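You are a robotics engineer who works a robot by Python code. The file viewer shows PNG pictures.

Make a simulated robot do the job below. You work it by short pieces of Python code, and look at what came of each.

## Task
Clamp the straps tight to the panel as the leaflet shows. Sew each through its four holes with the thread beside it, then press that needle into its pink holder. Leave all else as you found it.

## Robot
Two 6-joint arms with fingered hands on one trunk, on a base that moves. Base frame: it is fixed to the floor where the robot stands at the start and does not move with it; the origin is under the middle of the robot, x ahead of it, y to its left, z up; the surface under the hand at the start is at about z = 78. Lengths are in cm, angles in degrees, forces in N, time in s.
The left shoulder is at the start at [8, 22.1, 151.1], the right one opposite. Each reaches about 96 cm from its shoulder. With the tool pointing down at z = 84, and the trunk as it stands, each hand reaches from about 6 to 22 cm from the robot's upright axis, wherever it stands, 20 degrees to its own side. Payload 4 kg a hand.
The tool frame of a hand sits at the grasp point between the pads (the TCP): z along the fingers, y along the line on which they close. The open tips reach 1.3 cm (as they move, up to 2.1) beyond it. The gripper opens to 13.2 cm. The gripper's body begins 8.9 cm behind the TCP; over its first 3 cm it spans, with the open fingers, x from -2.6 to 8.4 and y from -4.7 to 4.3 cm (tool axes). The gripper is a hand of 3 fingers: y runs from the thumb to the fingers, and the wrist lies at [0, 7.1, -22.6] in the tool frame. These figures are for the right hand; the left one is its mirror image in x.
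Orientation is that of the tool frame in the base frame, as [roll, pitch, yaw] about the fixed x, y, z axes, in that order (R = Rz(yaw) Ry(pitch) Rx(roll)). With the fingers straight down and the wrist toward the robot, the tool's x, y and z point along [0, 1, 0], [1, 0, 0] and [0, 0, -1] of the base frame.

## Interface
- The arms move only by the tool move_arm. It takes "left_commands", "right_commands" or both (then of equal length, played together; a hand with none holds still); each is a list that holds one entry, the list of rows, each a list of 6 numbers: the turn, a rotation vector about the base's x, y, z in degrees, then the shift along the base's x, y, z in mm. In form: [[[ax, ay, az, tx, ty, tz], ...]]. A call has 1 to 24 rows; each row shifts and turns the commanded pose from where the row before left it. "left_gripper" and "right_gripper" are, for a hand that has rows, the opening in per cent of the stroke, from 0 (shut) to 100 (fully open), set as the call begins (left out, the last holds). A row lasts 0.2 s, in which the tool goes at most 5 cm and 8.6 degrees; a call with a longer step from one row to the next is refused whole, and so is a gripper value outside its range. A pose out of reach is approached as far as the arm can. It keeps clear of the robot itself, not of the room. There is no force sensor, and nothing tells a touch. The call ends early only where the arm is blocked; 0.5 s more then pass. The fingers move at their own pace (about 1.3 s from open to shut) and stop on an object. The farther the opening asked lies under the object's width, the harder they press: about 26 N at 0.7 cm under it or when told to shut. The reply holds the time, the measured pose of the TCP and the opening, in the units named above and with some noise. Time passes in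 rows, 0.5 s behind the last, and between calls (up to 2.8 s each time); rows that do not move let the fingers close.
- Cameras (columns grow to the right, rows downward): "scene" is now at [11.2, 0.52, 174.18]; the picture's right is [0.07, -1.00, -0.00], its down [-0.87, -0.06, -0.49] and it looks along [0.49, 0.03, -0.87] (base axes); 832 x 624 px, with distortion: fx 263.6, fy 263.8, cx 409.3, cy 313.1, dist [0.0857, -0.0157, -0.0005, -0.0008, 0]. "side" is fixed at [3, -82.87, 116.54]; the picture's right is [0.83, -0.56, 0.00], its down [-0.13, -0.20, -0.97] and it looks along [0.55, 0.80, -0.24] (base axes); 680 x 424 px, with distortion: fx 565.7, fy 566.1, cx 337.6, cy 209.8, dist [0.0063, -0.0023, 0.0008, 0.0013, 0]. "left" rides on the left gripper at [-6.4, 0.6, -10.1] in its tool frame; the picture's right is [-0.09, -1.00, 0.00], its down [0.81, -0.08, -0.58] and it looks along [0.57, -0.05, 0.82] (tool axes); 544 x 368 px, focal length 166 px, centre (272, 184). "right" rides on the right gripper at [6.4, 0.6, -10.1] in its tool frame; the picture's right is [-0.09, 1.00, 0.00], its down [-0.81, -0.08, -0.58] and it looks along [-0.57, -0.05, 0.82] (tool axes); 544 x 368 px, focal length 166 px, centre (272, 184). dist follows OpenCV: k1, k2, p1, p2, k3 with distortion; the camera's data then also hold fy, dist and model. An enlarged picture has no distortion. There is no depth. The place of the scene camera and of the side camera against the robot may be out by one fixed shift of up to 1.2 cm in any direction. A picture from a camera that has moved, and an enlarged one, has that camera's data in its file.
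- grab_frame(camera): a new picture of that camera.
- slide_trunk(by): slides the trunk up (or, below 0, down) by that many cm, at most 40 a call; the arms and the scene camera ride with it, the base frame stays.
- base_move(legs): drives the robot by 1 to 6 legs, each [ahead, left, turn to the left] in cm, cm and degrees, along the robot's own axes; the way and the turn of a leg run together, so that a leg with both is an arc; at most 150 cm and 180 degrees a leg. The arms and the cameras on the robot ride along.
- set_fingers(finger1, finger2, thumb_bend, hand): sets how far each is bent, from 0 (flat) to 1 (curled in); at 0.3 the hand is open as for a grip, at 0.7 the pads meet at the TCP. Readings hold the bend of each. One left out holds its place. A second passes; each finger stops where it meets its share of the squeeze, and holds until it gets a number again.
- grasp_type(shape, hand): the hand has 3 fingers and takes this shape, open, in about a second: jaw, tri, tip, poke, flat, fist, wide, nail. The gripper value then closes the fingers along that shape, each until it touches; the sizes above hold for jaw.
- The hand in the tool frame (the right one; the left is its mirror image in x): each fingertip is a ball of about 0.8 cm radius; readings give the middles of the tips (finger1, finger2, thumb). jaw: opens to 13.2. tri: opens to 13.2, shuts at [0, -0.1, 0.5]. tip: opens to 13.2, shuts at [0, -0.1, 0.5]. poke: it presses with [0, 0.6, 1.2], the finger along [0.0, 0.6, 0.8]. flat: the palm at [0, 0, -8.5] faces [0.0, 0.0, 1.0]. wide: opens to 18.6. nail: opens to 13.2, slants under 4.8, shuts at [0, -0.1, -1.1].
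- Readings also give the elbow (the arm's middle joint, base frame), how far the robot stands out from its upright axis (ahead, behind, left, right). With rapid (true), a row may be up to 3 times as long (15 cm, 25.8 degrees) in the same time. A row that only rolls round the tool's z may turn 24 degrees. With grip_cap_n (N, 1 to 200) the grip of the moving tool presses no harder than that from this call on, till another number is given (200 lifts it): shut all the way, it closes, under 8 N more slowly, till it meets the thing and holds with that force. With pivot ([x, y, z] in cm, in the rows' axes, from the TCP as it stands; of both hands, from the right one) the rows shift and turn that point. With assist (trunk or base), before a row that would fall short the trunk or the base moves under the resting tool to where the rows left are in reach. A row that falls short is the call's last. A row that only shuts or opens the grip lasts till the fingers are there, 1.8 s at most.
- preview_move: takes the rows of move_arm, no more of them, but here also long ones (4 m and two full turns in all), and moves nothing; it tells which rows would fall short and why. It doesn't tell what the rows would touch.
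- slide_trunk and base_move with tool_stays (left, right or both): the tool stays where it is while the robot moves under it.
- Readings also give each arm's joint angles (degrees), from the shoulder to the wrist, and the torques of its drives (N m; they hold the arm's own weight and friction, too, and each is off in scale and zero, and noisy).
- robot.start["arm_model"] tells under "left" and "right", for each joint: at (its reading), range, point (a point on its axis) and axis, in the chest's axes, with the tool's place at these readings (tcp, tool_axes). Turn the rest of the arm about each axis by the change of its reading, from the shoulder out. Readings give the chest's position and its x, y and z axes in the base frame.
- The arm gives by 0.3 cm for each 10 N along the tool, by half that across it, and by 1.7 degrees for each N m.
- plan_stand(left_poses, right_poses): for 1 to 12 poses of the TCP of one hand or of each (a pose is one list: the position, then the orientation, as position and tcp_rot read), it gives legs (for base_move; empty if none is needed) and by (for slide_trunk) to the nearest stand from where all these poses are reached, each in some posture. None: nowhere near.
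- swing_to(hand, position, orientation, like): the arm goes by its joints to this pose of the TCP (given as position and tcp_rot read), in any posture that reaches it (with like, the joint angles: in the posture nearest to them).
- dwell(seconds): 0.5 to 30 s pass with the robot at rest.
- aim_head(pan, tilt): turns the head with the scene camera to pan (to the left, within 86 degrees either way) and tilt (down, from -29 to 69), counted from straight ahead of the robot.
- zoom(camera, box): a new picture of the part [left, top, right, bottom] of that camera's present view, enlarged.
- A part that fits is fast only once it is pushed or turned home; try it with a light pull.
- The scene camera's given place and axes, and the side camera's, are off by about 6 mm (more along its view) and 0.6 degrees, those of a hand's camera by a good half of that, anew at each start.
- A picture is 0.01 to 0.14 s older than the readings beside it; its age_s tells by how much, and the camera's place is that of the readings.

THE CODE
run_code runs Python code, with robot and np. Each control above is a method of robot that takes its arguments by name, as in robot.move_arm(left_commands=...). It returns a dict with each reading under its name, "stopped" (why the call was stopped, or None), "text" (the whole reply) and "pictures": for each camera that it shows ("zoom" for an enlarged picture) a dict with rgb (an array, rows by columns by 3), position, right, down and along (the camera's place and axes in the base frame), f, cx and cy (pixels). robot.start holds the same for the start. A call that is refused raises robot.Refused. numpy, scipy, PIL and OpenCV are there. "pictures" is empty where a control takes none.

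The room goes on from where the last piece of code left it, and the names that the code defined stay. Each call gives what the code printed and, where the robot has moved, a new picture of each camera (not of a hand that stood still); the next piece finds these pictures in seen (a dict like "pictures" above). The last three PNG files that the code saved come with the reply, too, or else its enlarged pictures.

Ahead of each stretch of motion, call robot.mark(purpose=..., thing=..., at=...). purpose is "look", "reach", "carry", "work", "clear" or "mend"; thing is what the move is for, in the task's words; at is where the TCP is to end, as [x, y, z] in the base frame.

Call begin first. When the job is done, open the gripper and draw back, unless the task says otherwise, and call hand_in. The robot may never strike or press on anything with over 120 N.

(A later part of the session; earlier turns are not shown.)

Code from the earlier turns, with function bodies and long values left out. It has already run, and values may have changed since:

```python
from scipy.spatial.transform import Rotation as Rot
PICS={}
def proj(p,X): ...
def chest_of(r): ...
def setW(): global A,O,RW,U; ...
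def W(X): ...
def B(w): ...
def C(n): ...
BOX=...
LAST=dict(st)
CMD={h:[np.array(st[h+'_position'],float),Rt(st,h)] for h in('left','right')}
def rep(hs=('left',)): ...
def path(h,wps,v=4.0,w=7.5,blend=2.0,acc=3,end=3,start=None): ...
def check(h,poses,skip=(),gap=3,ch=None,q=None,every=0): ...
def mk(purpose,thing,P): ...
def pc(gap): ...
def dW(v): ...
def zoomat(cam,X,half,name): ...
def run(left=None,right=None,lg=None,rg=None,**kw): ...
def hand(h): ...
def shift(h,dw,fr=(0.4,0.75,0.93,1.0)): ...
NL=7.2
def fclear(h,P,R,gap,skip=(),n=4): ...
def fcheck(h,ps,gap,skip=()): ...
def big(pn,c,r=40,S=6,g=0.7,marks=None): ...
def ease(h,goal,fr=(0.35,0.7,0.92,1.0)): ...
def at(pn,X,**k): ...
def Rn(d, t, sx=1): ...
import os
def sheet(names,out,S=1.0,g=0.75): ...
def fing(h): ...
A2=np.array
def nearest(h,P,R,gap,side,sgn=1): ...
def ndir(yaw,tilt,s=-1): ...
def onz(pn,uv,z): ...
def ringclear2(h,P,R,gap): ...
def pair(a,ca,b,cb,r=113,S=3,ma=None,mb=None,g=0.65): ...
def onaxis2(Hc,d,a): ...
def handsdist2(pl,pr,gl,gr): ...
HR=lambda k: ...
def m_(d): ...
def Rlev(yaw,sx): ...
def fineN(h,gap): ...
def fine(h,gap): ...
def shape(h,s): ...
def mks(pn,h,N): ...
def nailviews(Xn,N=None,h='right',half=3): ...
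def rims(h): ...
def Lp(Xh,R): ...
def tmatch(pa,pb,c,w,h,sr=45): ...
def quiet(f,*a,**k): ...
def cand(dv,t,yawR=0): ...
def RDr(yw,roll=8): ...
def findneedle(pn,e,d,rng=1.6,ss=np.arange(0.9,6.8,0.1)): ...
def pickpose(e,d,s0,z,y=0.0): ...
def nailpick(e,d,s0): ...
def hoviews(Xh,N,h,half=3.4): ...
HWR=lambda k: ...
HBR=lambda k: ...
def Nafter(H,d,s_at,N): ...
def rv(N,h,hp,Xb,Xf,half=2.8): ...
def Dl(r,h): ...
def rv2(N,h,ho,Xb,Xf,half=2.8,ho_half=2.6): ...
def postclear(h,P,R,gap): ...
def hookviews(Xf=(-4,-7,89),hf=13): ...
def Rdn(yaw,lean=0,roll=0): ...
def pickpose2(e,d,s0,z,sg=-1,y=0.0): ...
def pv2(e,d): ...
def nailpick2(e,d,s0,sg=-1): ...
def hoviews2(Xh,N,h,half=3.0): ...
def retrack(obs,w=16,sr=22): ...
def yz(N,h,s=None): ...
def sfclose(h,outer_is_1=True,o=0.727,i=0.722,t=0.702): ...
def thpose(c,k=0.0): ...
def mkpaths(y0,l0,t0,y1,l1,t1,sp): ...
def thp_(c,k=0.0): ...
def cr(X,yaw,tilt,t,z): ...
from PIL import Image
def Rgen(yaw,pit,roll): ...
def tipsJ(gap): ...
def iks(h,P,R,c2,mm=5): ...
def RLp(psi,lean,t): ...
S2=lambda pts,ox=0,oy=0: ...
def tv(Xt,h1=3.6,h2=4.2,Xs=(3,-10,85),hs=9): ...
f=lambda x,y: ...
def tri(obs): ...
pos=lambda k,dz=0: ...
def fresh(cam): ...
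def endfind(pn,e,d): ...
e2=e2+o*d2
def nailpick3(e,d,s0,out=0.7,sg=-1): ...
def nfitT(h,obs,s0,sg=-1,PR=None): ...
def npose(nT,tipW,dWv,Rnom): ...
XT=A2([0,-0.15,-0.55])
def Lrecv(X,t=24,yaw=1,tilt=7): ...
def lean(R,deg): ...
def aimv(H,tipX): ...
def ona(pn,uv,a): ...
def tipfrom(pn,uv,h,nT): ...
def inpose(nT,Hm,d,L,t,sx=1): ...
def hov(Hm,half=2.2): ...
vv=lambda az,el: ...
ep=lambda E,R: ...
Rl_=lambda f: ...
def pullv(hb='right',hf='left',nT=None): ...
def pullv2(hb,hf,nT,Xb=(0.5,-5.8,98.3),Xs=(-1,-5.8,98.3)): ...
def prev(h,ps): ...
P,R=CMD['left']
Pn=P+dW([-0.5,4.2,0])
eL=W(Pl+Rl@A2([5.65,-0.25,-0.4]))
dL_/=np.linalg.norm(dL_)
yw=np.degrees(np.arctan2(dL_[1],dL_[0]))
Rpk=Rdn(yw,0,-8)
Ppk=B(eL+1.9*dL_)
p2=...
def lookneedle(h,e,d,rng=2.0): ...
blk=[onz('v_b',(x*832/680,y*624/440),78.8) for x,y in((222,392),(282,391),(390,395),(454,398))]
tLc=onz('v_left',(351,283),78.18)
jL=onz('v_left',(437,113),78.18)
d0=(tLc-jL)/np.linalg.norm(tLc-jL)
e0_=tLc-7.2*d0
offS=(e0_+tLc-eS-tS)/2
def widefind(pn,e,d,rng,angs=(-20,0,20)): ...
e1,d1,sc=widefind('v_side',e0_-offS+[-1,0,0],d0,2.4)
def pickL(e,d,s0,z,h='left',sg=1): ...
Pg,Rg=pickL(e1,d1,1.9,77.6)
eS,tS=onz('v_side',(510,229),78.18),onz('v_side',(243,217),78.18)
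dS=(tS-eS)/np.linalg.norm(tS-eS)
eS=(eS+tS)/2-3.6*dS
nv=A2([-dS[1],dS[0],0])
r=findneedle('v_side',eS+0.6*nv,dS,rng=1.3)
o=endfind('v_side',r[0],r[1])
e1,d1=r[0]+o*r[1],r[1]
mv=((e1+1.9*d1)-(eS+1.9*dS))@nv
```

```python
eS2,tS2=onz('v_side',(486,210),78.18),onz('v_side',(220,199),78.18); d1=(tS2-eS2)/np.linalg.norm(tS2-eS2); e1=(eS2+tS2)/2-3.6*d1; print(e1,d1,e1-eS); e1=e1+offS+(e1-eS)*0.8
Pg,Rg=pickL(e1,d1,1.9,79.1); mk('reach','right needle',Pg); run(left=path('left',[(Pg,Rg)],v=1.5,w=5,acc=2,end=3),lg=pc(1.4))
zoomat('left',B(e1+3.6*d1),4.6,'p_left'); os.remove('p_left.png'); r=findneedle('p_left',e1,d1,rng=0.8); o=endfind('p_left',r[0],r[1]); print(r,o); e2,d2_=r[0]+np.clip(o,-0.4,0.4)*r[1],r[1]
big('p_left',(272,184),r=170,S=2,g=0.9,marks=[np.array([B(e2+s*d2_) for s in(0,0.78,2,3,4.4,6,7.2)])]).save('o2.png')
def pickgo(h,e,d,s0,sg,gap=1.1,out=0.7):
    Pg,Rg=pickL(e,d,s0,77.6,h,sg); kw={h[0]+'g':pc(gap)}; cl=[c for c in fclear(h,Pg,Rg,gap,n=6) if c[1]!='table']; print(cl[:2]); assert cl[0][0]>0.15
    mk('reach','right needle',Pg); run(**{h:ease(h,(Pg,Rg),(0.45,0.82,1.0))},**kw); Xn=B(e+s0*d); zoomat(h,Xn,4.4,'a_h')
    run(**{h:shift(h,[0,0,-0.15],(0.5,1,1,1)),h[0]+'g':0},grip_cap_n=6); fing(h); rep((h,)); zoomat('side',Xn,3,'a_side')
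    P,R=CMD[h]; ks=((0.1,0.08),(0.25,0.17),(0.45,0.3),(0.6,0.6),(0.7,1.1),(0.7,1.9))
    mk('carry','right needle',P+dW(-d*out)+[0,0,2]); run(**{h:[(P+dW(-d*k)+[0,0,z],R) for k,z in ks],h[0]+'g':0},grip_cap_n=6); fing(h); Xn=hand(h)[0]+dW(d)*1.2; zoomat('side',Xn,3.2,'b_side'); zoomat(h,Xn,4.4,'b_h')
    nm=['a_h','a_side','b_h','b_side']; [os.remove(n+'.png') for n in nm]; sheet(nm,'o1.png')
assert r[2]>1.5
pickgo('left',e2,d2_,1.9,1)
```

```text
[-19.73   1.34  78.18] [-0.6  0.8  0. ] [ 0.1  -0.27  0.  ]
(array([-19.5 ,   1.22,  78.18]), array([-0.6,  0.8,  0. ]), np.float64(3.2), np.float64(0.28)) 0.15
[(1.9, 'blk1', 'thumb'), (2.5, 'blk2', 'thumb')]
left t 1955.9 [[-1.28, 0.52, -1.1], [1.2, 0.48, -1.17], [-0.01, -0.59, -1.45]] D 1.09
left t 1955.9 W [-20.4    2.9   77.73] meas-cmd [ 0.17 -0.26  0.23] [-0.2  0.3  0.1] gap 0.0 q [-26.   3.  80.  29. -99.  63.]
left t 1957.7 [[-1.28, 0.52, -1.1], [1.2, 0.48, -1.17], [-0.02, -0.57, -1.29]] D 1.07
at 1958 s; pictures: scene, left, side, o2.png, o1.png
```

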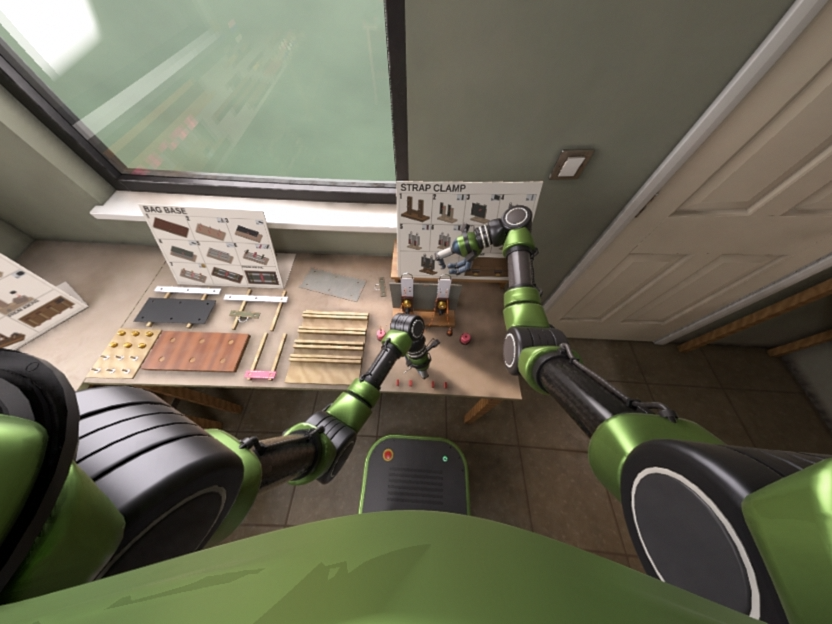

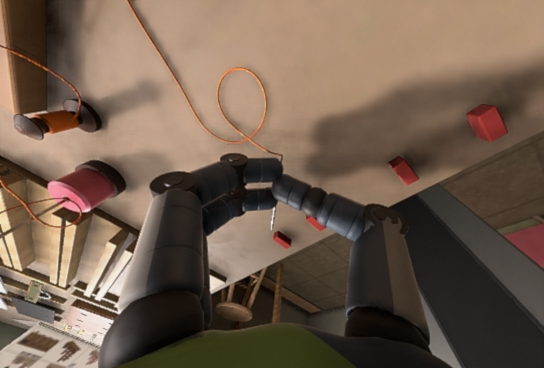

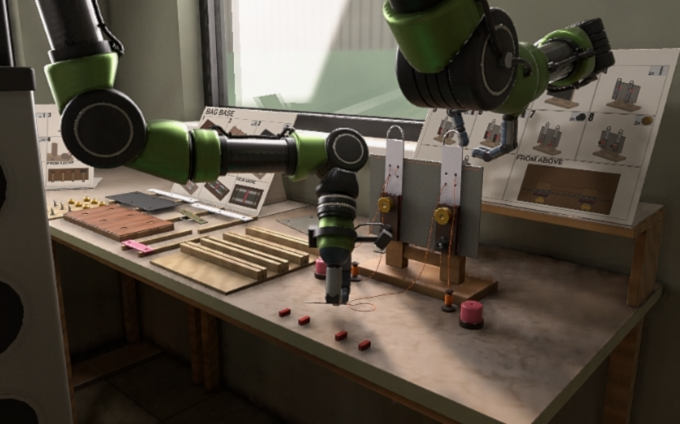

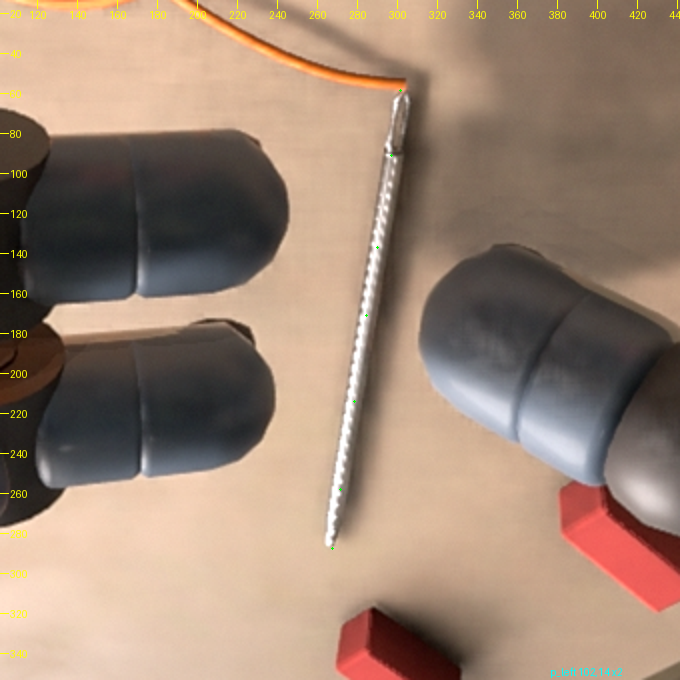

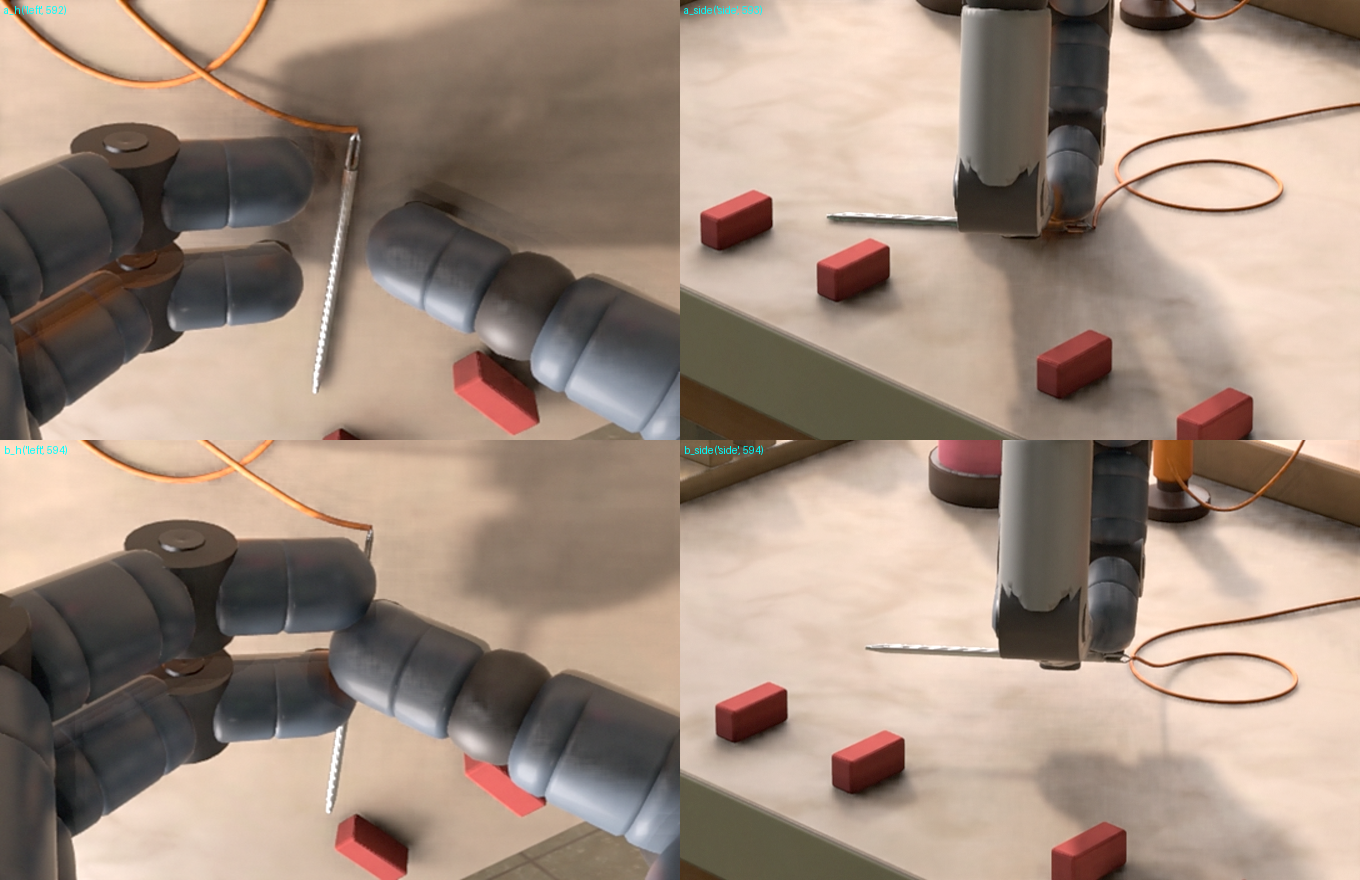

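```python
nL=nfitT('left',[('b_h','tip',(263.2,311.1)),('b_h','on',(272,240.9)),('b_h','eye',(296.8,74.4)),('b_side','tip',(186,200.4)),('b_side','eye',(451,212))],1.9,sg=1)
Hc=A2(HR('ui')); d3=ndir(-2,6,1); ch=chest_of(LAST); dcL=dW([-0.12,0.24,-0.12]); print(Hc)
P1,R1=npose(nL,onaxis2(Hc,d3,-1.75),d3,RW@Rn(d3,26,1)); P0,R0=CMD['left']; ok=False
for le,ro in((-10,-24),(-16,-30)):
    wps=[(P0+dW([0.5,-0.3,2.5]),Rdn(112,3,-16)),(B([-17.5,0.5,85.5]),Rdn(70,le*0.2,ro)),(B([-14,-2,92]),Rdn(25,le-6,ro-4)),(P1+dcL+dW([-2.6,0.2,-0.9]),lean(R1,-8)),(P1+dcL,R1)]
    pL=path('left',wps,v=2.2,w=8,blend=2,acc=2,end=5); check('left',pL,gap=0); ok,t=prev('left',pL); print(ok,t)
    if ok: break
tips=[W(p-dcL+r@(nL['eT']+NL*nL['dT'])) for p,r in pL]; print([t.round(1).tolist() for t in tips[-10:]]); fcheck('left',pL[3:],-0.5)
def Rrecv(X,t=-28,yaw=4,tilt=3): R=RW@Rn(ndir(yaw,tilt,1),t,1); return B(X)-R@XT,R
PRf,RRf=Rrecv(onaxis2(Hc,d3,2.8)); dcR=dW([-0.15,-0.15,0.2]); pR=path('right',[(PRf+dcR-RRf[:,2]*0.2,RRf)],v=1.0,w=3); check('right',pR,gap=1.3); print(nearest('right',PRf,RRf,1.3,1,-1),ringclear2('right',PRf,RRf,1.3))
assert ok and max(t[0] for t in tips)<-1.6
mk('carry','right needle',P1); run(left=pL,right=[tuple(CMD['right'])]*(len(pL)-len(pR))+pR,rg=pc(1.3)); rep(('left','right')); fing('left')
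def aimf(H,tipX):
    zoomat('left',B([-1.3,H[1],H[2]]),1.6,'v_left'); zoomat('right',B([0.5,H[1],H[2]]),2.6,'v_right'); zoomat('side',B([-1.6,H[1],H[2]]),2,'v_side'); zoomat('side',B([-6,-3,89]),13,'v_scene')
    for n in('v_left','v_right','v_side','v_scene'): os.remove(n+'.png')
    sheet(['v_left','v_right','v_side','v_scene'],'o1.png',g=0.6)
    im=Image.new('RGB',(1360,680))
    for k,n in enumerate(('v_left','v_side')):
        c=proj(C(n),B([-0.95,H[1],H[2]])); im.paste(big(n,c,r=68,S=5,g=0.8,marks=[np.array([B([-0.95,H[1],H[2]]),tipX])]),(680*k,0)); print(n,'hole px',c.round(1),'tip px',proj(C(n),tipX).round(1))
    im.save('o2.png')
P,R=hand('left'); tipX=P+R@(nL['eT']+NL*nL['dT']); print('tip',W(tipX)); aimf(Hc,tipX)
```

```text
fit s0 1.88 eT [-1.88 -0.17 -0.37] tipT [ 5.32 -0.17 -0.41] off [-0.04  0.02 -0.13] res [-0.1 -0.2 -0.2  0.  -0.1 -0.2  0.1 -0.5 -0.5  0.7  0.7 -0.3 -0.4 -0.2 -0.5  0.2  0.6]
[-0.6  -4.91 99.24]
left 21 rows; ikerr 0.0 joint margin (np.float64(1.1), 9, array([ -35.,    3.,   98.,   -5., -114.,    1.])) max step 9 end q [ -28.   21.   91.  -16. -112.  -70.] 
   clear [(0.5, 'table', 'tip', 0), (3.0, 'blk1', 'tip', 0), (3.9, 'sL', 'box', 20), (4.0, 'sR', 'tip', 20)]
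True every row is in reach
left fingertips at the last pose, as now bent (base frame): [[63.6, -16.5, 99.2], [65.9, -16.0, 99.5], [64.6, -15.2, 99.1]]
[[-11.3, 2.3, 91.5], [-10.2, 1.3, 93.0], [-9.0, 0.2, 94.3], [-7.8, -1.0, 95.5], [-6.6, -2.2, 96.7], [-5.4, -3.5, 97.9], [-4.2, -4.5, 98.8], [-3.0, -4.8, 99.0], [-2.2, -4.8, 99.1], [-1.8, -4.9, 99.1]]
  fine left [(3.5, 'sR', 'box', 17), (3.6, 'sL', 'box', 17), (4.3, 'pan', 'hub', 17), (4.6, 'gR', 'hub', 17), (4.8, 'table', 'thumb', 0)]
right 6 rows; ikerr 0.0 joint margin (np.float64(14.5), 0, array([   1.,   35.,   64.,   69., -100.,   92.])) max step 1 end q [  0.  30.  67.  68. -96.  93.] 
   clear [(0.9, 'gR', 'tip', 5), (1.1, 'pan', 'finger', 5), (1.3, 'sR', 'tip', 5)]
(1.13, 'fing') [(5.6, 'thumb'), (1.99, 'palm')]
left t 1962.4 W [-6.97 -5.06 98.14] meas-cmd [ 0.17 -0.3  -0.04] [ 0.1 -0.2  0.2] gap 0.0 q [ -29.   20.   92.  -17. -113.  -69.]
right t 1962.4 W [ 2.75 -5.09 99.08] meas-cmd [ 0.08  0.06 -0.34] [-0.2  0.2  0.5] gap 1.4 q [  0.  30.  68.  68. -96.  93.]
left t 1962.4 [[-1.18, 0.33, -1.1], [1.2, 0.48, -1.17], [-0.02, -0.57, -1.29]] D 0.97
tip [-1.73 -4.87 98.95]
v_left hole px [272.5 197. ] tip px [284.4 152.8]
v_side hole px [352.5 208.5] tip px [335.8 222.2]
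at 1963 s; pictures: scene, right, left, side, o1.png, o2.png
```

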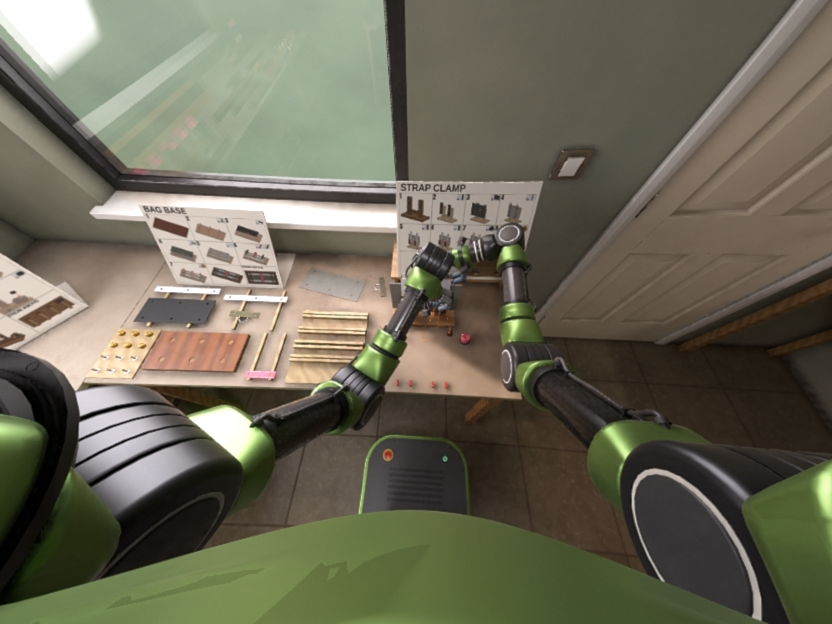

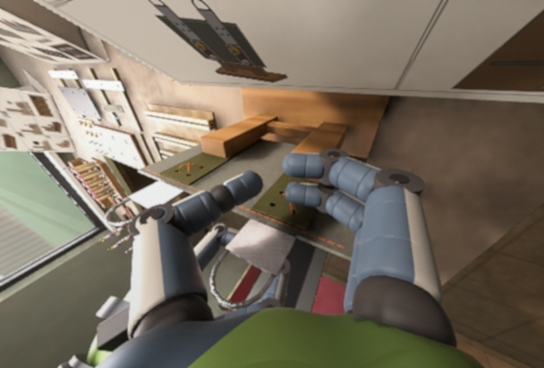

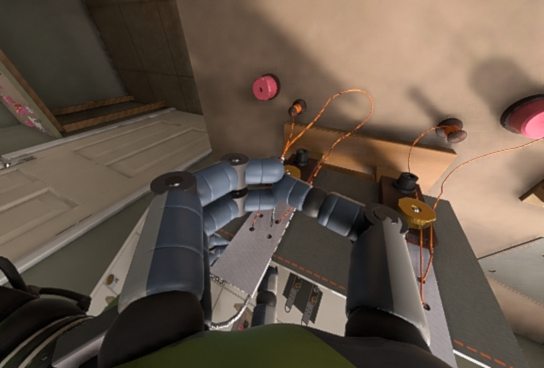

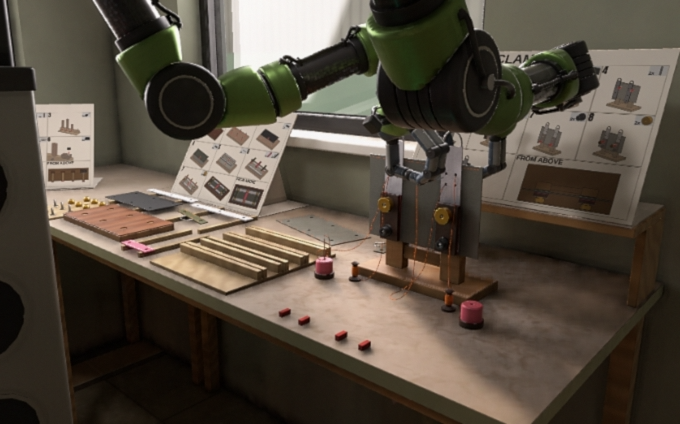

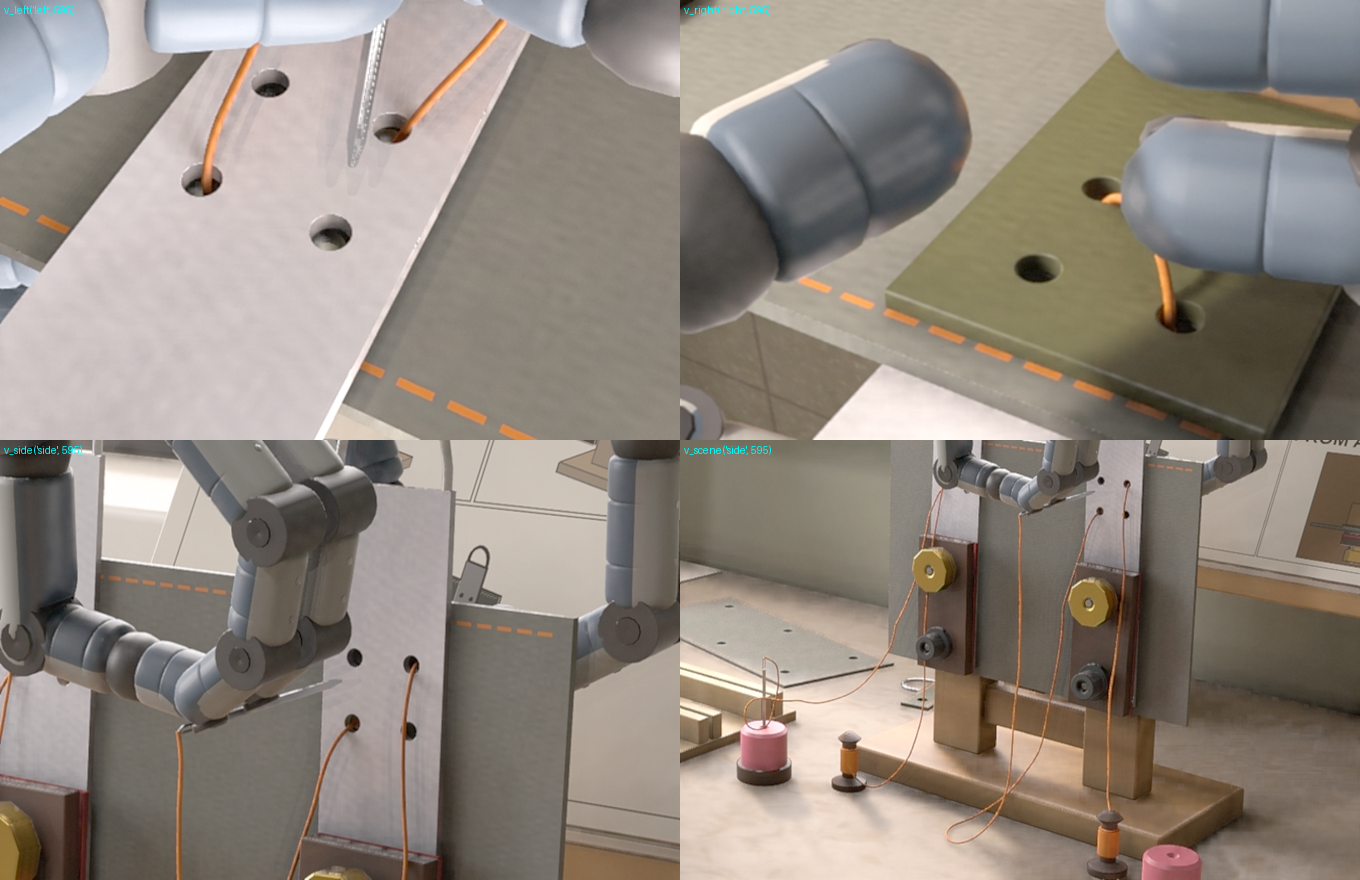

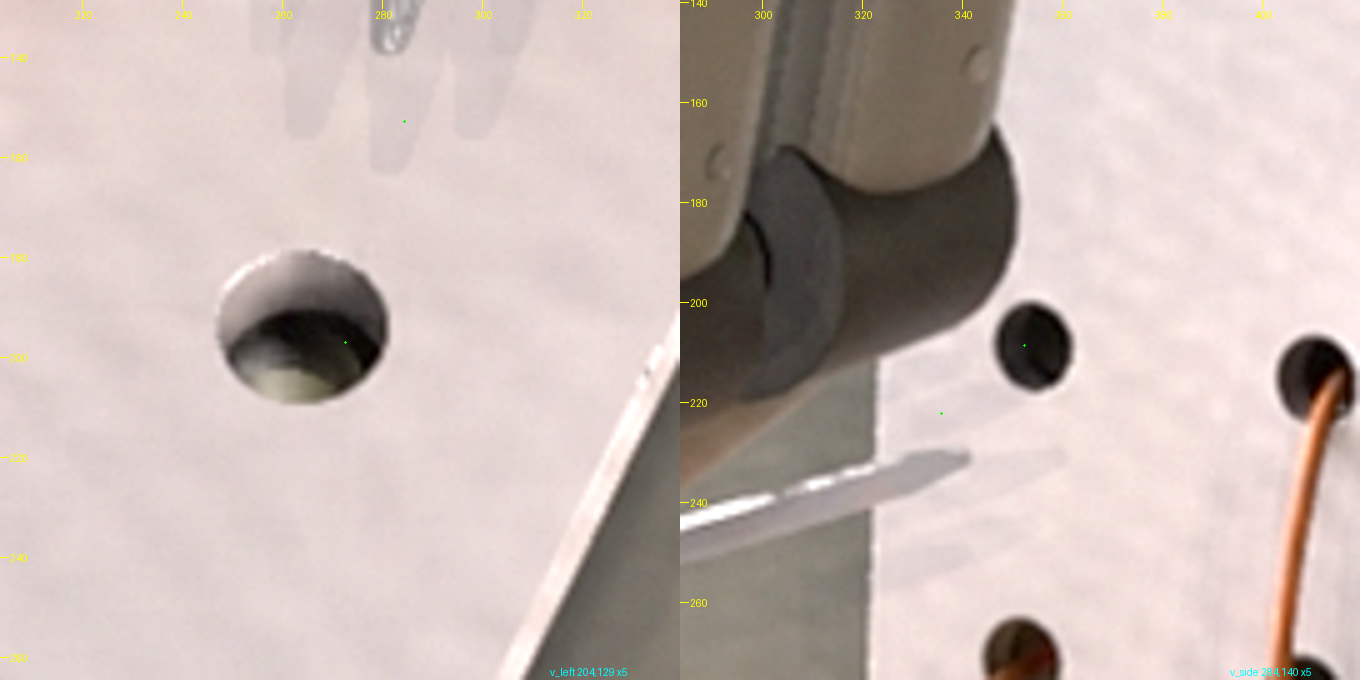

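```python
import cv2
def track(pn,uv,r=9,s=14):
    p=PICS[pn]; old=np.asarray(p['rgb']).astype(np.float32).mean(2); new=np.asarray(robot.zoom(camera=p['cam'],box=[float(b) for b in p['box']])['pictures']['zoom']['rgb']).astype(np.float32).mean(2)
    x,y=int(round(uv[0])),int(round(uv[1])); m=cv2.matchTemplate(new[y-r-s:y+r+s+1,x-r-s:x+r+s+1],old[y-r:y+r+1,x-r:x+r+1],cv2.TM_CCOEFF_NORMED); j,i=np.unravel_index(m.argmax(),m.shape); return A2([i-s,j-s],float) if False else np.array([i-s,j-s],float),round(float(m.max()),2)
dl,sl=track('v_left',(282,135)); ds,ss_=track('v_side',(337,231),r=7,s=10); print(dl,sl,ds,ss_,LAST['t'])
Hf=A2([-0.95,Hc[1],Hc[2]]); oL=A2([264,194])-proj(C('v_left'),B(Hf)); oS=A2([354.3,209])-proj(C('v_side'),B(Hf))
tW=tri([('v_left',A2([282,137.5])+dl-oL),('v_side',A2([341,231])+ds-oS)]); print('tip',tW)
P,R=hand('left'); HsL=ona('v_left',(264,194),-0.95); tT=R.T@(B(tW+HsL-Hf)-P); print('tipT',tT)
mid=A2([0,-0.17,-0.36]); dT=(tT-mid)/np.linalg.norm(tT-mid); nL={'eT':tT-NL*dT,'dT':dT}; dnow=RW.T@R@dT; print(dnow)
assert np.abs(dl).max()<5 and sl>0.8
tgt=onaxis2(Hc,dnow,-0.72); mv=tgt-tW; print(mv); P,R=CMD['left']; lat=mv-dnow*(mv@dnow)
pL=[(P+dW(lat*a_+dnow*(mv@dnow)*b_),R) for a_,b_ in((0.6,0.1),(1,0.3),(1,0.55),(1,0.8),(1,1))]
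mk('work','right needle',pL[-1][0]); run(left=pL); rep(('left',)); fing('left')
P,R=hand('left'); tipX=P+R@tT; print('tip',W(tipX),'target',tgt+HsL-Hf); aimf(Hc,tipX)
```

```text
[0. 0.] 0.96 [0. 0.] 1.0 1962.4
tip [-1.64 -4.92 98.69]
tipT [ 5.39 -0.11 -0.09]
[ 1.   -0.07  0.06]
[0.92 0.02 0.55]
left t 1964.1 W [-6.08 -4.99 98.71] meas-cmd [ 0.14 -0.24 -0.01] [ 0.1 -0.3  0.2] gap 0.0 q [ -28.   22.   91.  -17. -113.  -70.]
left t 1964.1 [[-1.18, 0.33, -1.1], [1.16, 0.44, -1.04], [-0.02, -0.57, -1.29]] D 0.95
tip [-0.77 -5.03 99.36] target [-0.72 -5.04 99.24]
v_left hole px [271.4 198.4] tip px [260.3 208.5]
v_side hole px [352.5 208.5] tip px [359.8 203.9]
at 1964 s; pictures: scene, left, side, o1.png, o2.png
```

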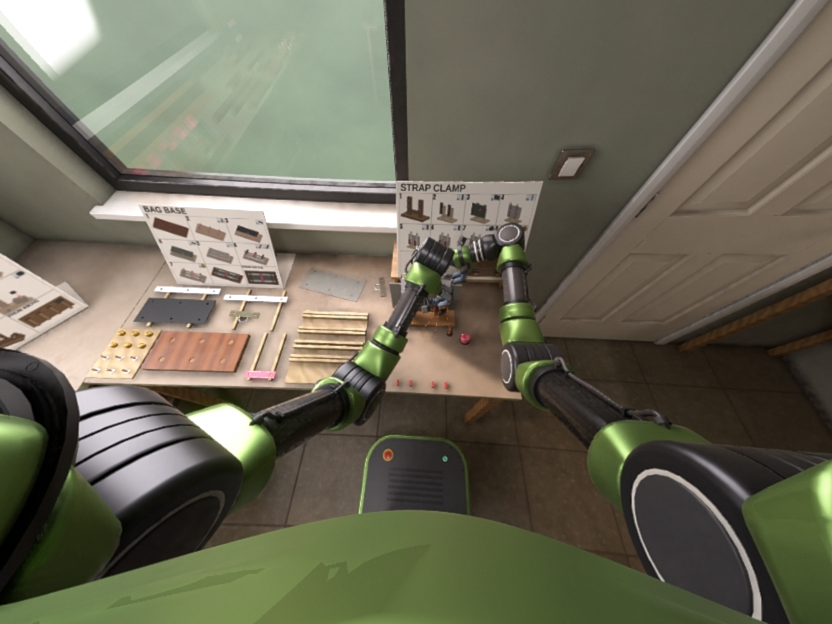

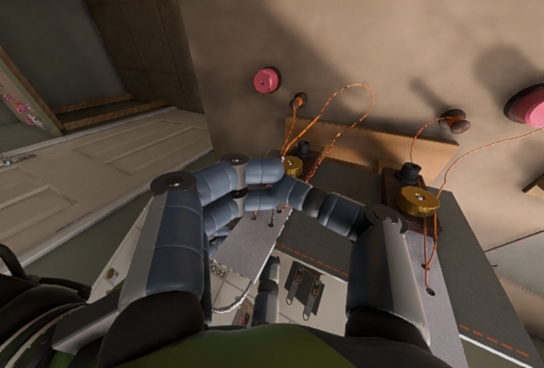

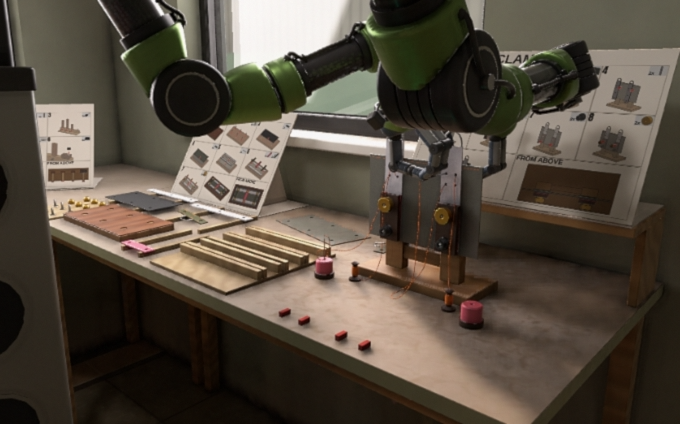

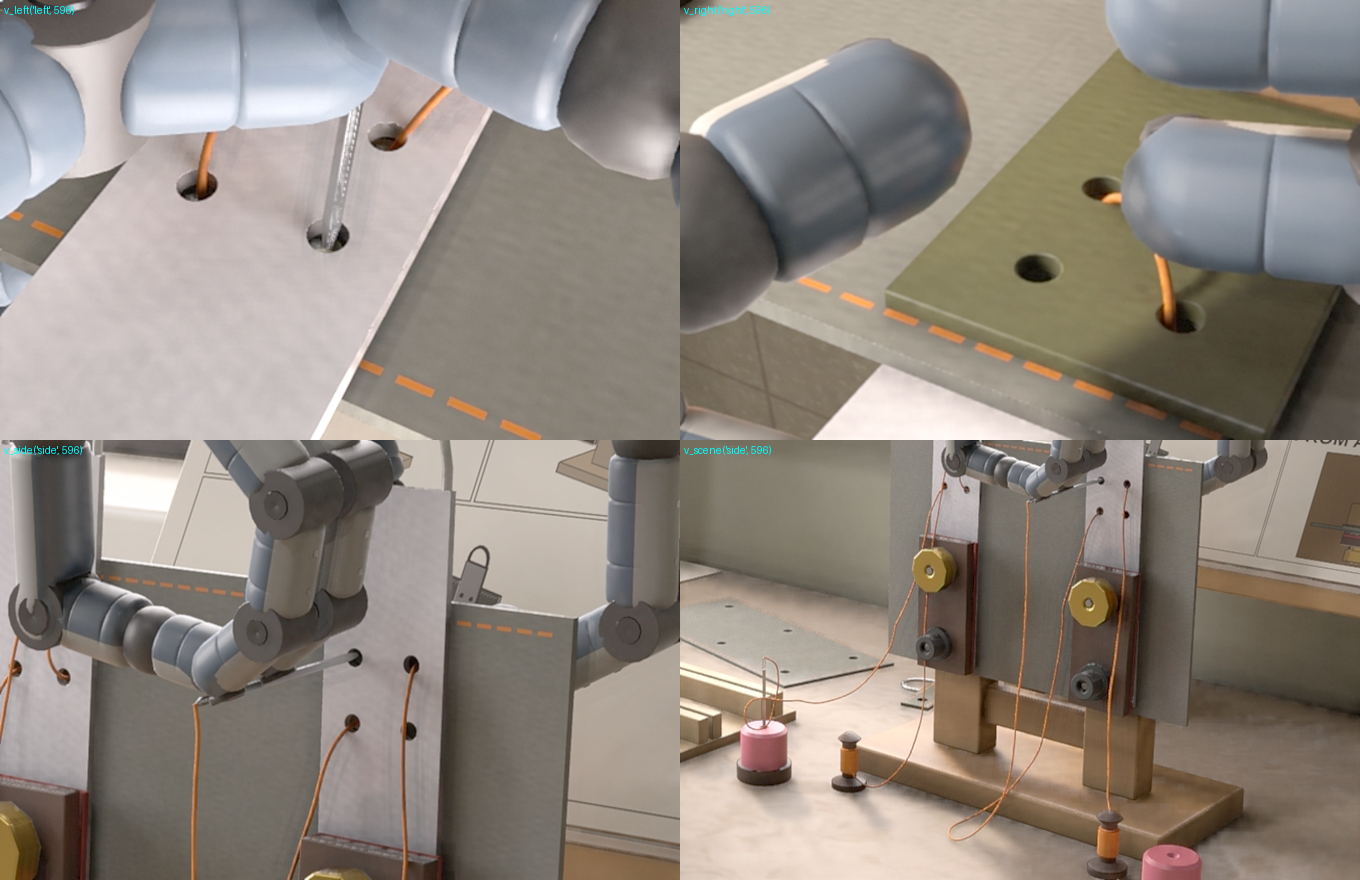

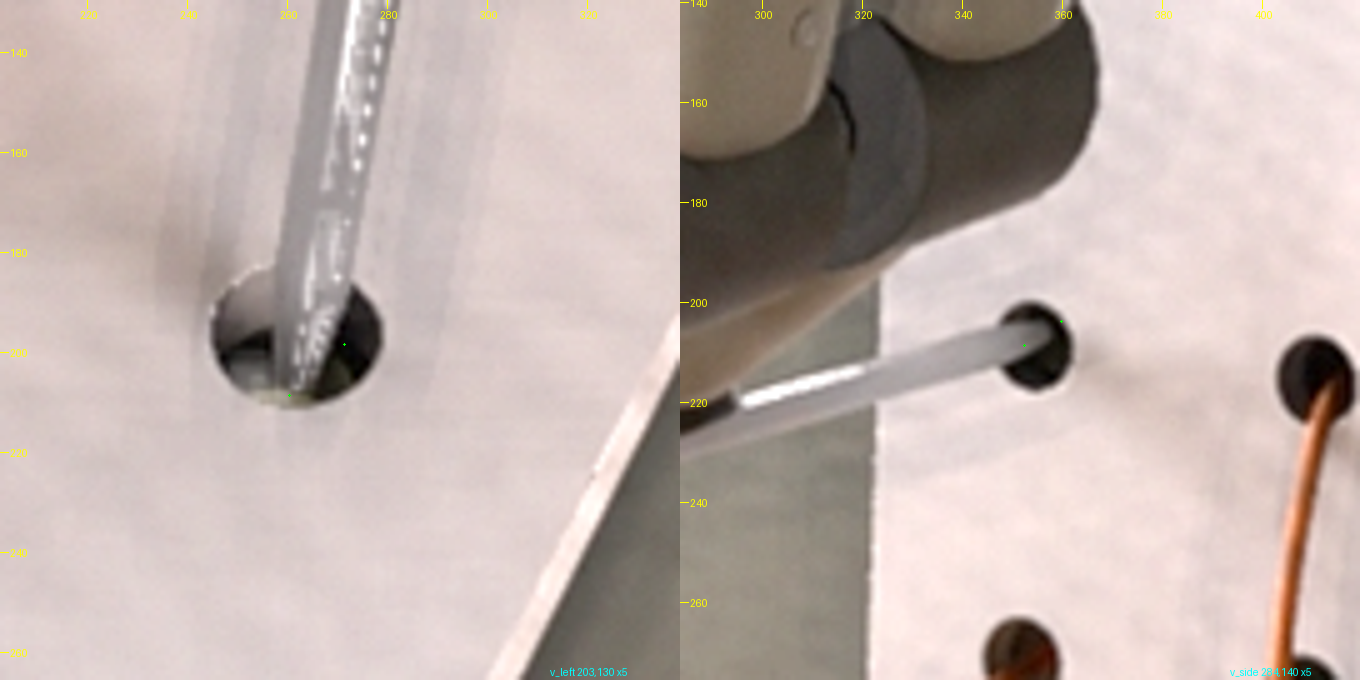

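```python
Pl,Rl=hand('left'); dcL=CMD['left'][0]-Pl; dRL=CMD['left'][1]@Rl.T; tnow=W(Pl+Rl@tT); dnow=RW.T@Rl@nL['dT']
Hm=onaxis2(tnow,dnow,-0.58)+[0,0,-0.08]; print('Hm',Hm); d3=ndir(-2.5,4.5,1)
pose=lambda L,f:npose(nL,Hm+(dnow*(1-f)+d3*f)*L,dnow*(1-f)+d3*f,Rl)
for L in np.arange(2.2,3.3,0.03):
    P2,R2=pose(L,1)
    if nearest('left',P2,R2,-0.55,-1,-1)[0]<0.1: break
print('L',L,nearest('left',P2,R2,-0.55,-1,-1),ringclear2('left',P2,R2,-0.55),W(P2))
pL=[(p+dcL,dRL@r) for p,r in(pose(-0.2+(L+0.2)*f,f) for f in (0.1,0.26,0.45,0.64,0.8,0.92,1.0))]
Ph,Rh_=hand('right'); dcR=CMD['right'][0]-Ph; dRR=CMD['right'][1]@Rh_.T
Hb_=ona('v_right',(286.4,224.1),-0.2); print('back mouth by R cam',Hb_)
for aR in np.arange(2.8,1.8,-0.03):
    PRf,RRf=Rrecv(onaxis2(Hb_,d3,aR),-28,4,3)
    if min(nearest('right',PRf,RRf,g,1,-1)[0] for g in(0.9,-0.55))<0.1: break
print('aR',aR,nearest('right',PRf,RRf,0.9,1,-1),ringclear2('right',PRf,RRf,0.9)[1],'tip a',(Hm+d3*L)[0],handsdist2((P2,R2),(PRf,RRf),-0.5,0.9))
pR=[tuple(CMD['right'])]*3+ease('right',(PRf+dcR,dRR@RRf))
mk('work','right needle',pL[-1][0]); run(left=pL,right=pR,rg=pc(0.9)); rep(('left','right')); fing('right'); fing('left')
def hov2(Hm):
    Xf=B([-2.9,Hm[1],Hm[2]+0.2]); zoomat('right',B([1.3,Hm[1],Hm[2]+0.3]),2.2,'v_right'); zoomat('side',Xf,2.0,'v_side'); zoomat('left',Xf,3,'v_left'); zoomat('side',B([-5,-3,89]),13,'v_scene')
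    for n in('v_left','v_right','v_side','v_scene'): os.remove(n+'.png')
    sheet(['v_right','v_side','v_left','v_scene'],'o1.png',g=0.6)
hov2(Hm)
```

```text
Hm [-0.58 -5.04 99.3 ]
L 2.829999999999996 (0.08, 'hub') [(1.69, 'palm'), (0.03, 'hub')] [-3.11 -5.24 98.85]
back mouth by R cam [-0.2  -5.13 99.21]
aR 1.990000000000005 (0.31, 'fing') (1.18, 'thumb') tip a 2.2385908248044872 (1.89, 'fing', 'fing')
left t 1965.8 W [-3.12 -5.26 98.84] meas-cmd [ 0.07 -0.26  0.04] [ 0.3 -0.2  0. ] gap 0.0 q [ -27.   26.   85.  -17. -110.  -69.]
right t 1965.8 W [ 2.08 -4.94 98.91] meas-cmd [ 0.2   0.17 -0.26] [-0.4  0.4  0.3] gap 0.93 q [  0.  28.  71.  68. -96.  94.]
right t 1965.8 [[1.18, 1.28, -1.08], [-1.21, 1.15, -1.12], [0.04, -1.33, -1.18]] D 2.54
left t 1965.8 [[-1.18, 0.33, -1.1], [1.16, 0.44, -1.04], [-0.02, -0.57, -1.29]] D 0.95
at 1966 s; pictures: scene, right, left, side, o1.png
```

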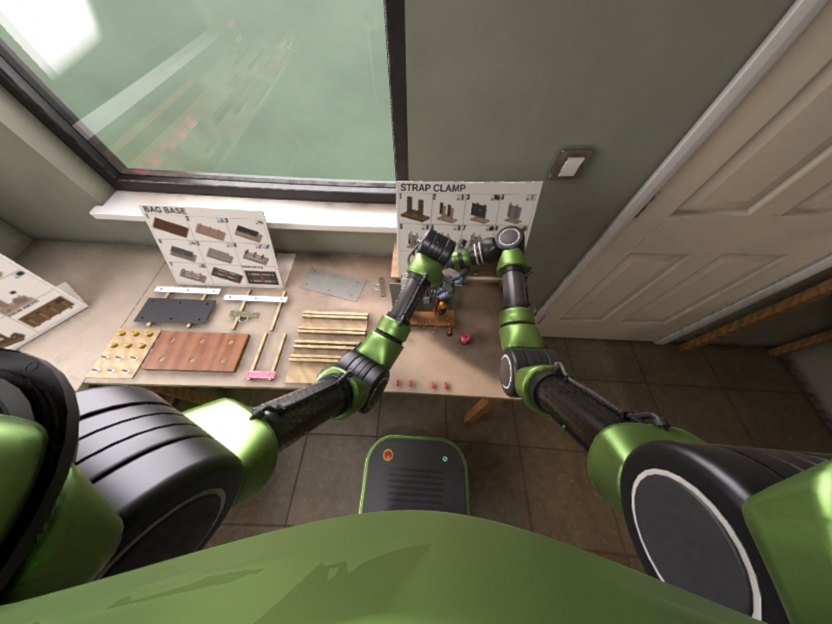

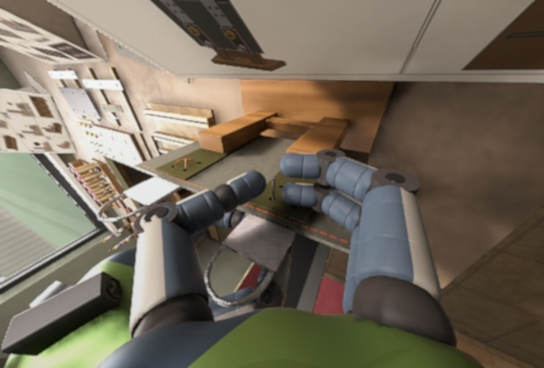

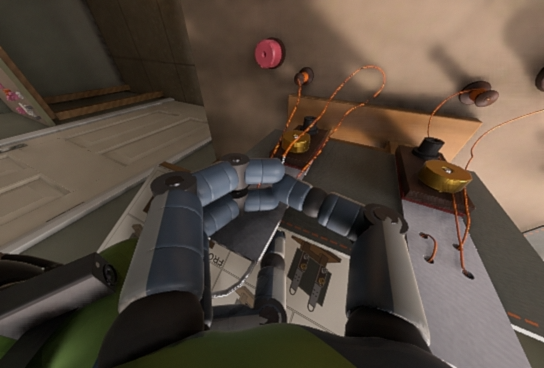

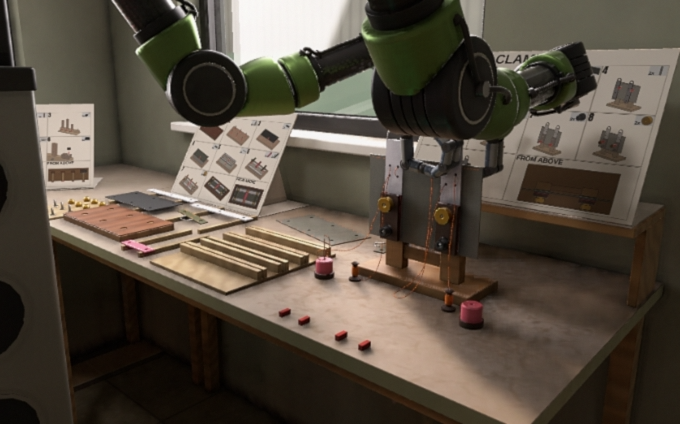

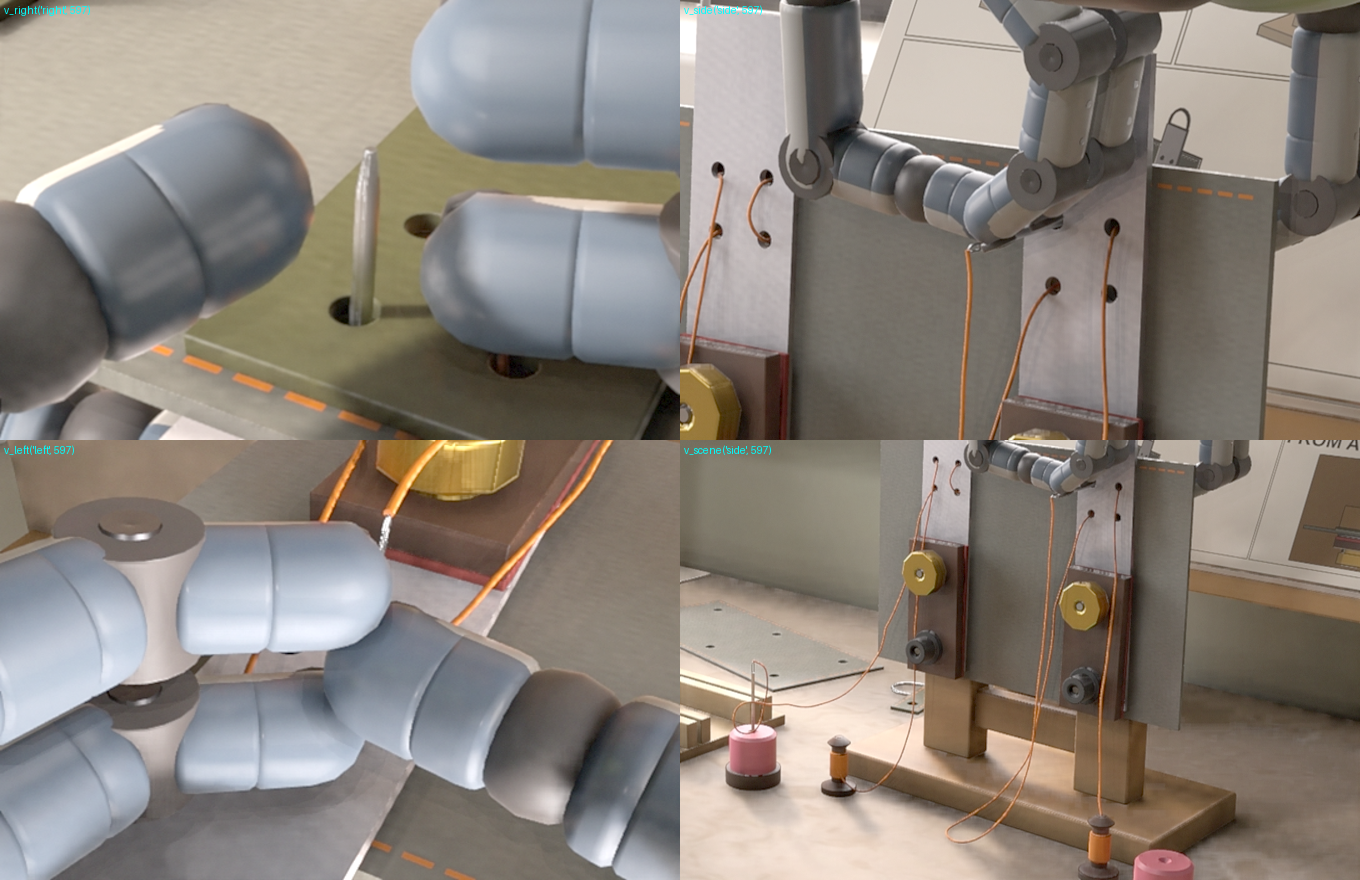

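```python
Pl,Rl=hand('left'); Ph,Rh_=hand('right'); tipL=W(Pl+Rl@tT); dn=RW.T@Rl@nL['dT']; print('tip by L',tipL,dn)
tR=ona('v_right',(296,124.6),tipL[0]); mR=ona('v_right',(290.4,259.3),-0.2); print(tR,mR)
tT_,mT_=Rh_.T@(B(tR)-Ph),Rh_.T@(B(mR)-Ph); m2=Rh_.T@(B(onaxis2(mR,dn,tipL[0]))-Ph); print('in R',tT_,mT_,'by direction',m2)
tT_=(tT_+m2)/2; c0=tT_+(mT_-tT_)*(-0.5-tT_[0])/(mT_[0]-tT_[0]); err=A2([-0.17,c0[1]+0.13,c0[2]+0.52]); print('err',err); assert np.linalg.norm(err)<0.6
P,R=CMD['right']; mk('reach','right needle',P+R@err); run(right=[(P+R@err*f,R) for f in(0.6,1.0)])
run(right=[tuple(CMD['right'])],rg=0,grip_cap_n=5); fing('right'); rep(('right',)); zoomat('right',B([1.3,Hm[1],Hm[2]+0.3]),2.2,'a_right'); zoomat('left',B([-2.9,Hm[1],Hm[2]+0.2]),3,'a_left')
P,R=CMD['right']; mk('work','right needle',P+dW(dn)*1.5)
run(right=[(P,R)]*3+[(P+dW(dn)*1.5*f,R) for f in(0.2,0.5,0.8,1.0)],left=[tuple(CMD['left'])],lg=pc(0.6)); fing('left'); fing('right'); rep(('left','right')); hov2(Hm)
Pl,Rl=hand('left'); print([proj(C('v_left'),Pl+Rl@A2([x,-0.17,z])).round() for x,z in((-0.38,-0.42),(-0.38,-0.12),(2.2,-0.25))]); os.remove('a_right.png'); os.remove('a_left.png'); pair('v_left',(272,184),'a_right',(272,184),r=170,S=2)
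```

```text
tip by L [ 2.25 -5.22 99.49] [ 1.   -0.05  0.08]
[ 2.25 -5.37 99.59] [-0.2  -5.07 99.16]
in R [ 0.18  0.02 -0.73] [-2.26 -0.25 -0.24] by direction [ 0.18 -0.03 -0.43]
err [-0.17  0.05  0.03]
right t 1967.5 [[1.22, 0.12, -0.99], [-1.14, 0.49, -1.07], [0.04, -0.72, -1.16]] D 1.02
right t 1967.5 W [ 1.93 -5.12 98.87] meas-cmd [ 0.21  0.03 -0.23] [-0.2  0.4  0.5] gap 0.0 q [  0.  28.  71.  68. -96.  94.]
left t 1970.2 [[-1.16, 1.13, -1.09], [1.18, 1.07, -1.04], [-0.05, -1.22, -1.22]] D 2.32
right t 1970.2 [[1.24, 0.41, -1.14], [-1.21, 0.46, -1.04], [0.04, -0.46, -1.16]] D 0.90
left t 1970.2 W [-3.14 -5.24 98.79] meas-cmd [ 0.06 -0.24 -0.01] [ 0.3 -0.2  0. ] gap 0.62 q [ -27.   25.   85.  -17. -110.  -69.]
right t 1970.2 W [ 3.35 -5.11 98.87] meas-cmd [ 0.13  0.11 -0.35] [-0.2  0.4  0.5] gap 0.0 q [  0.  30.  67.  68. -95.  92.]
[array([293., 142.]), array([292., 132.]), array([276., 254.])]
at 1970 s; pictures: scene, right, left, side, o1.png, o2.png
```

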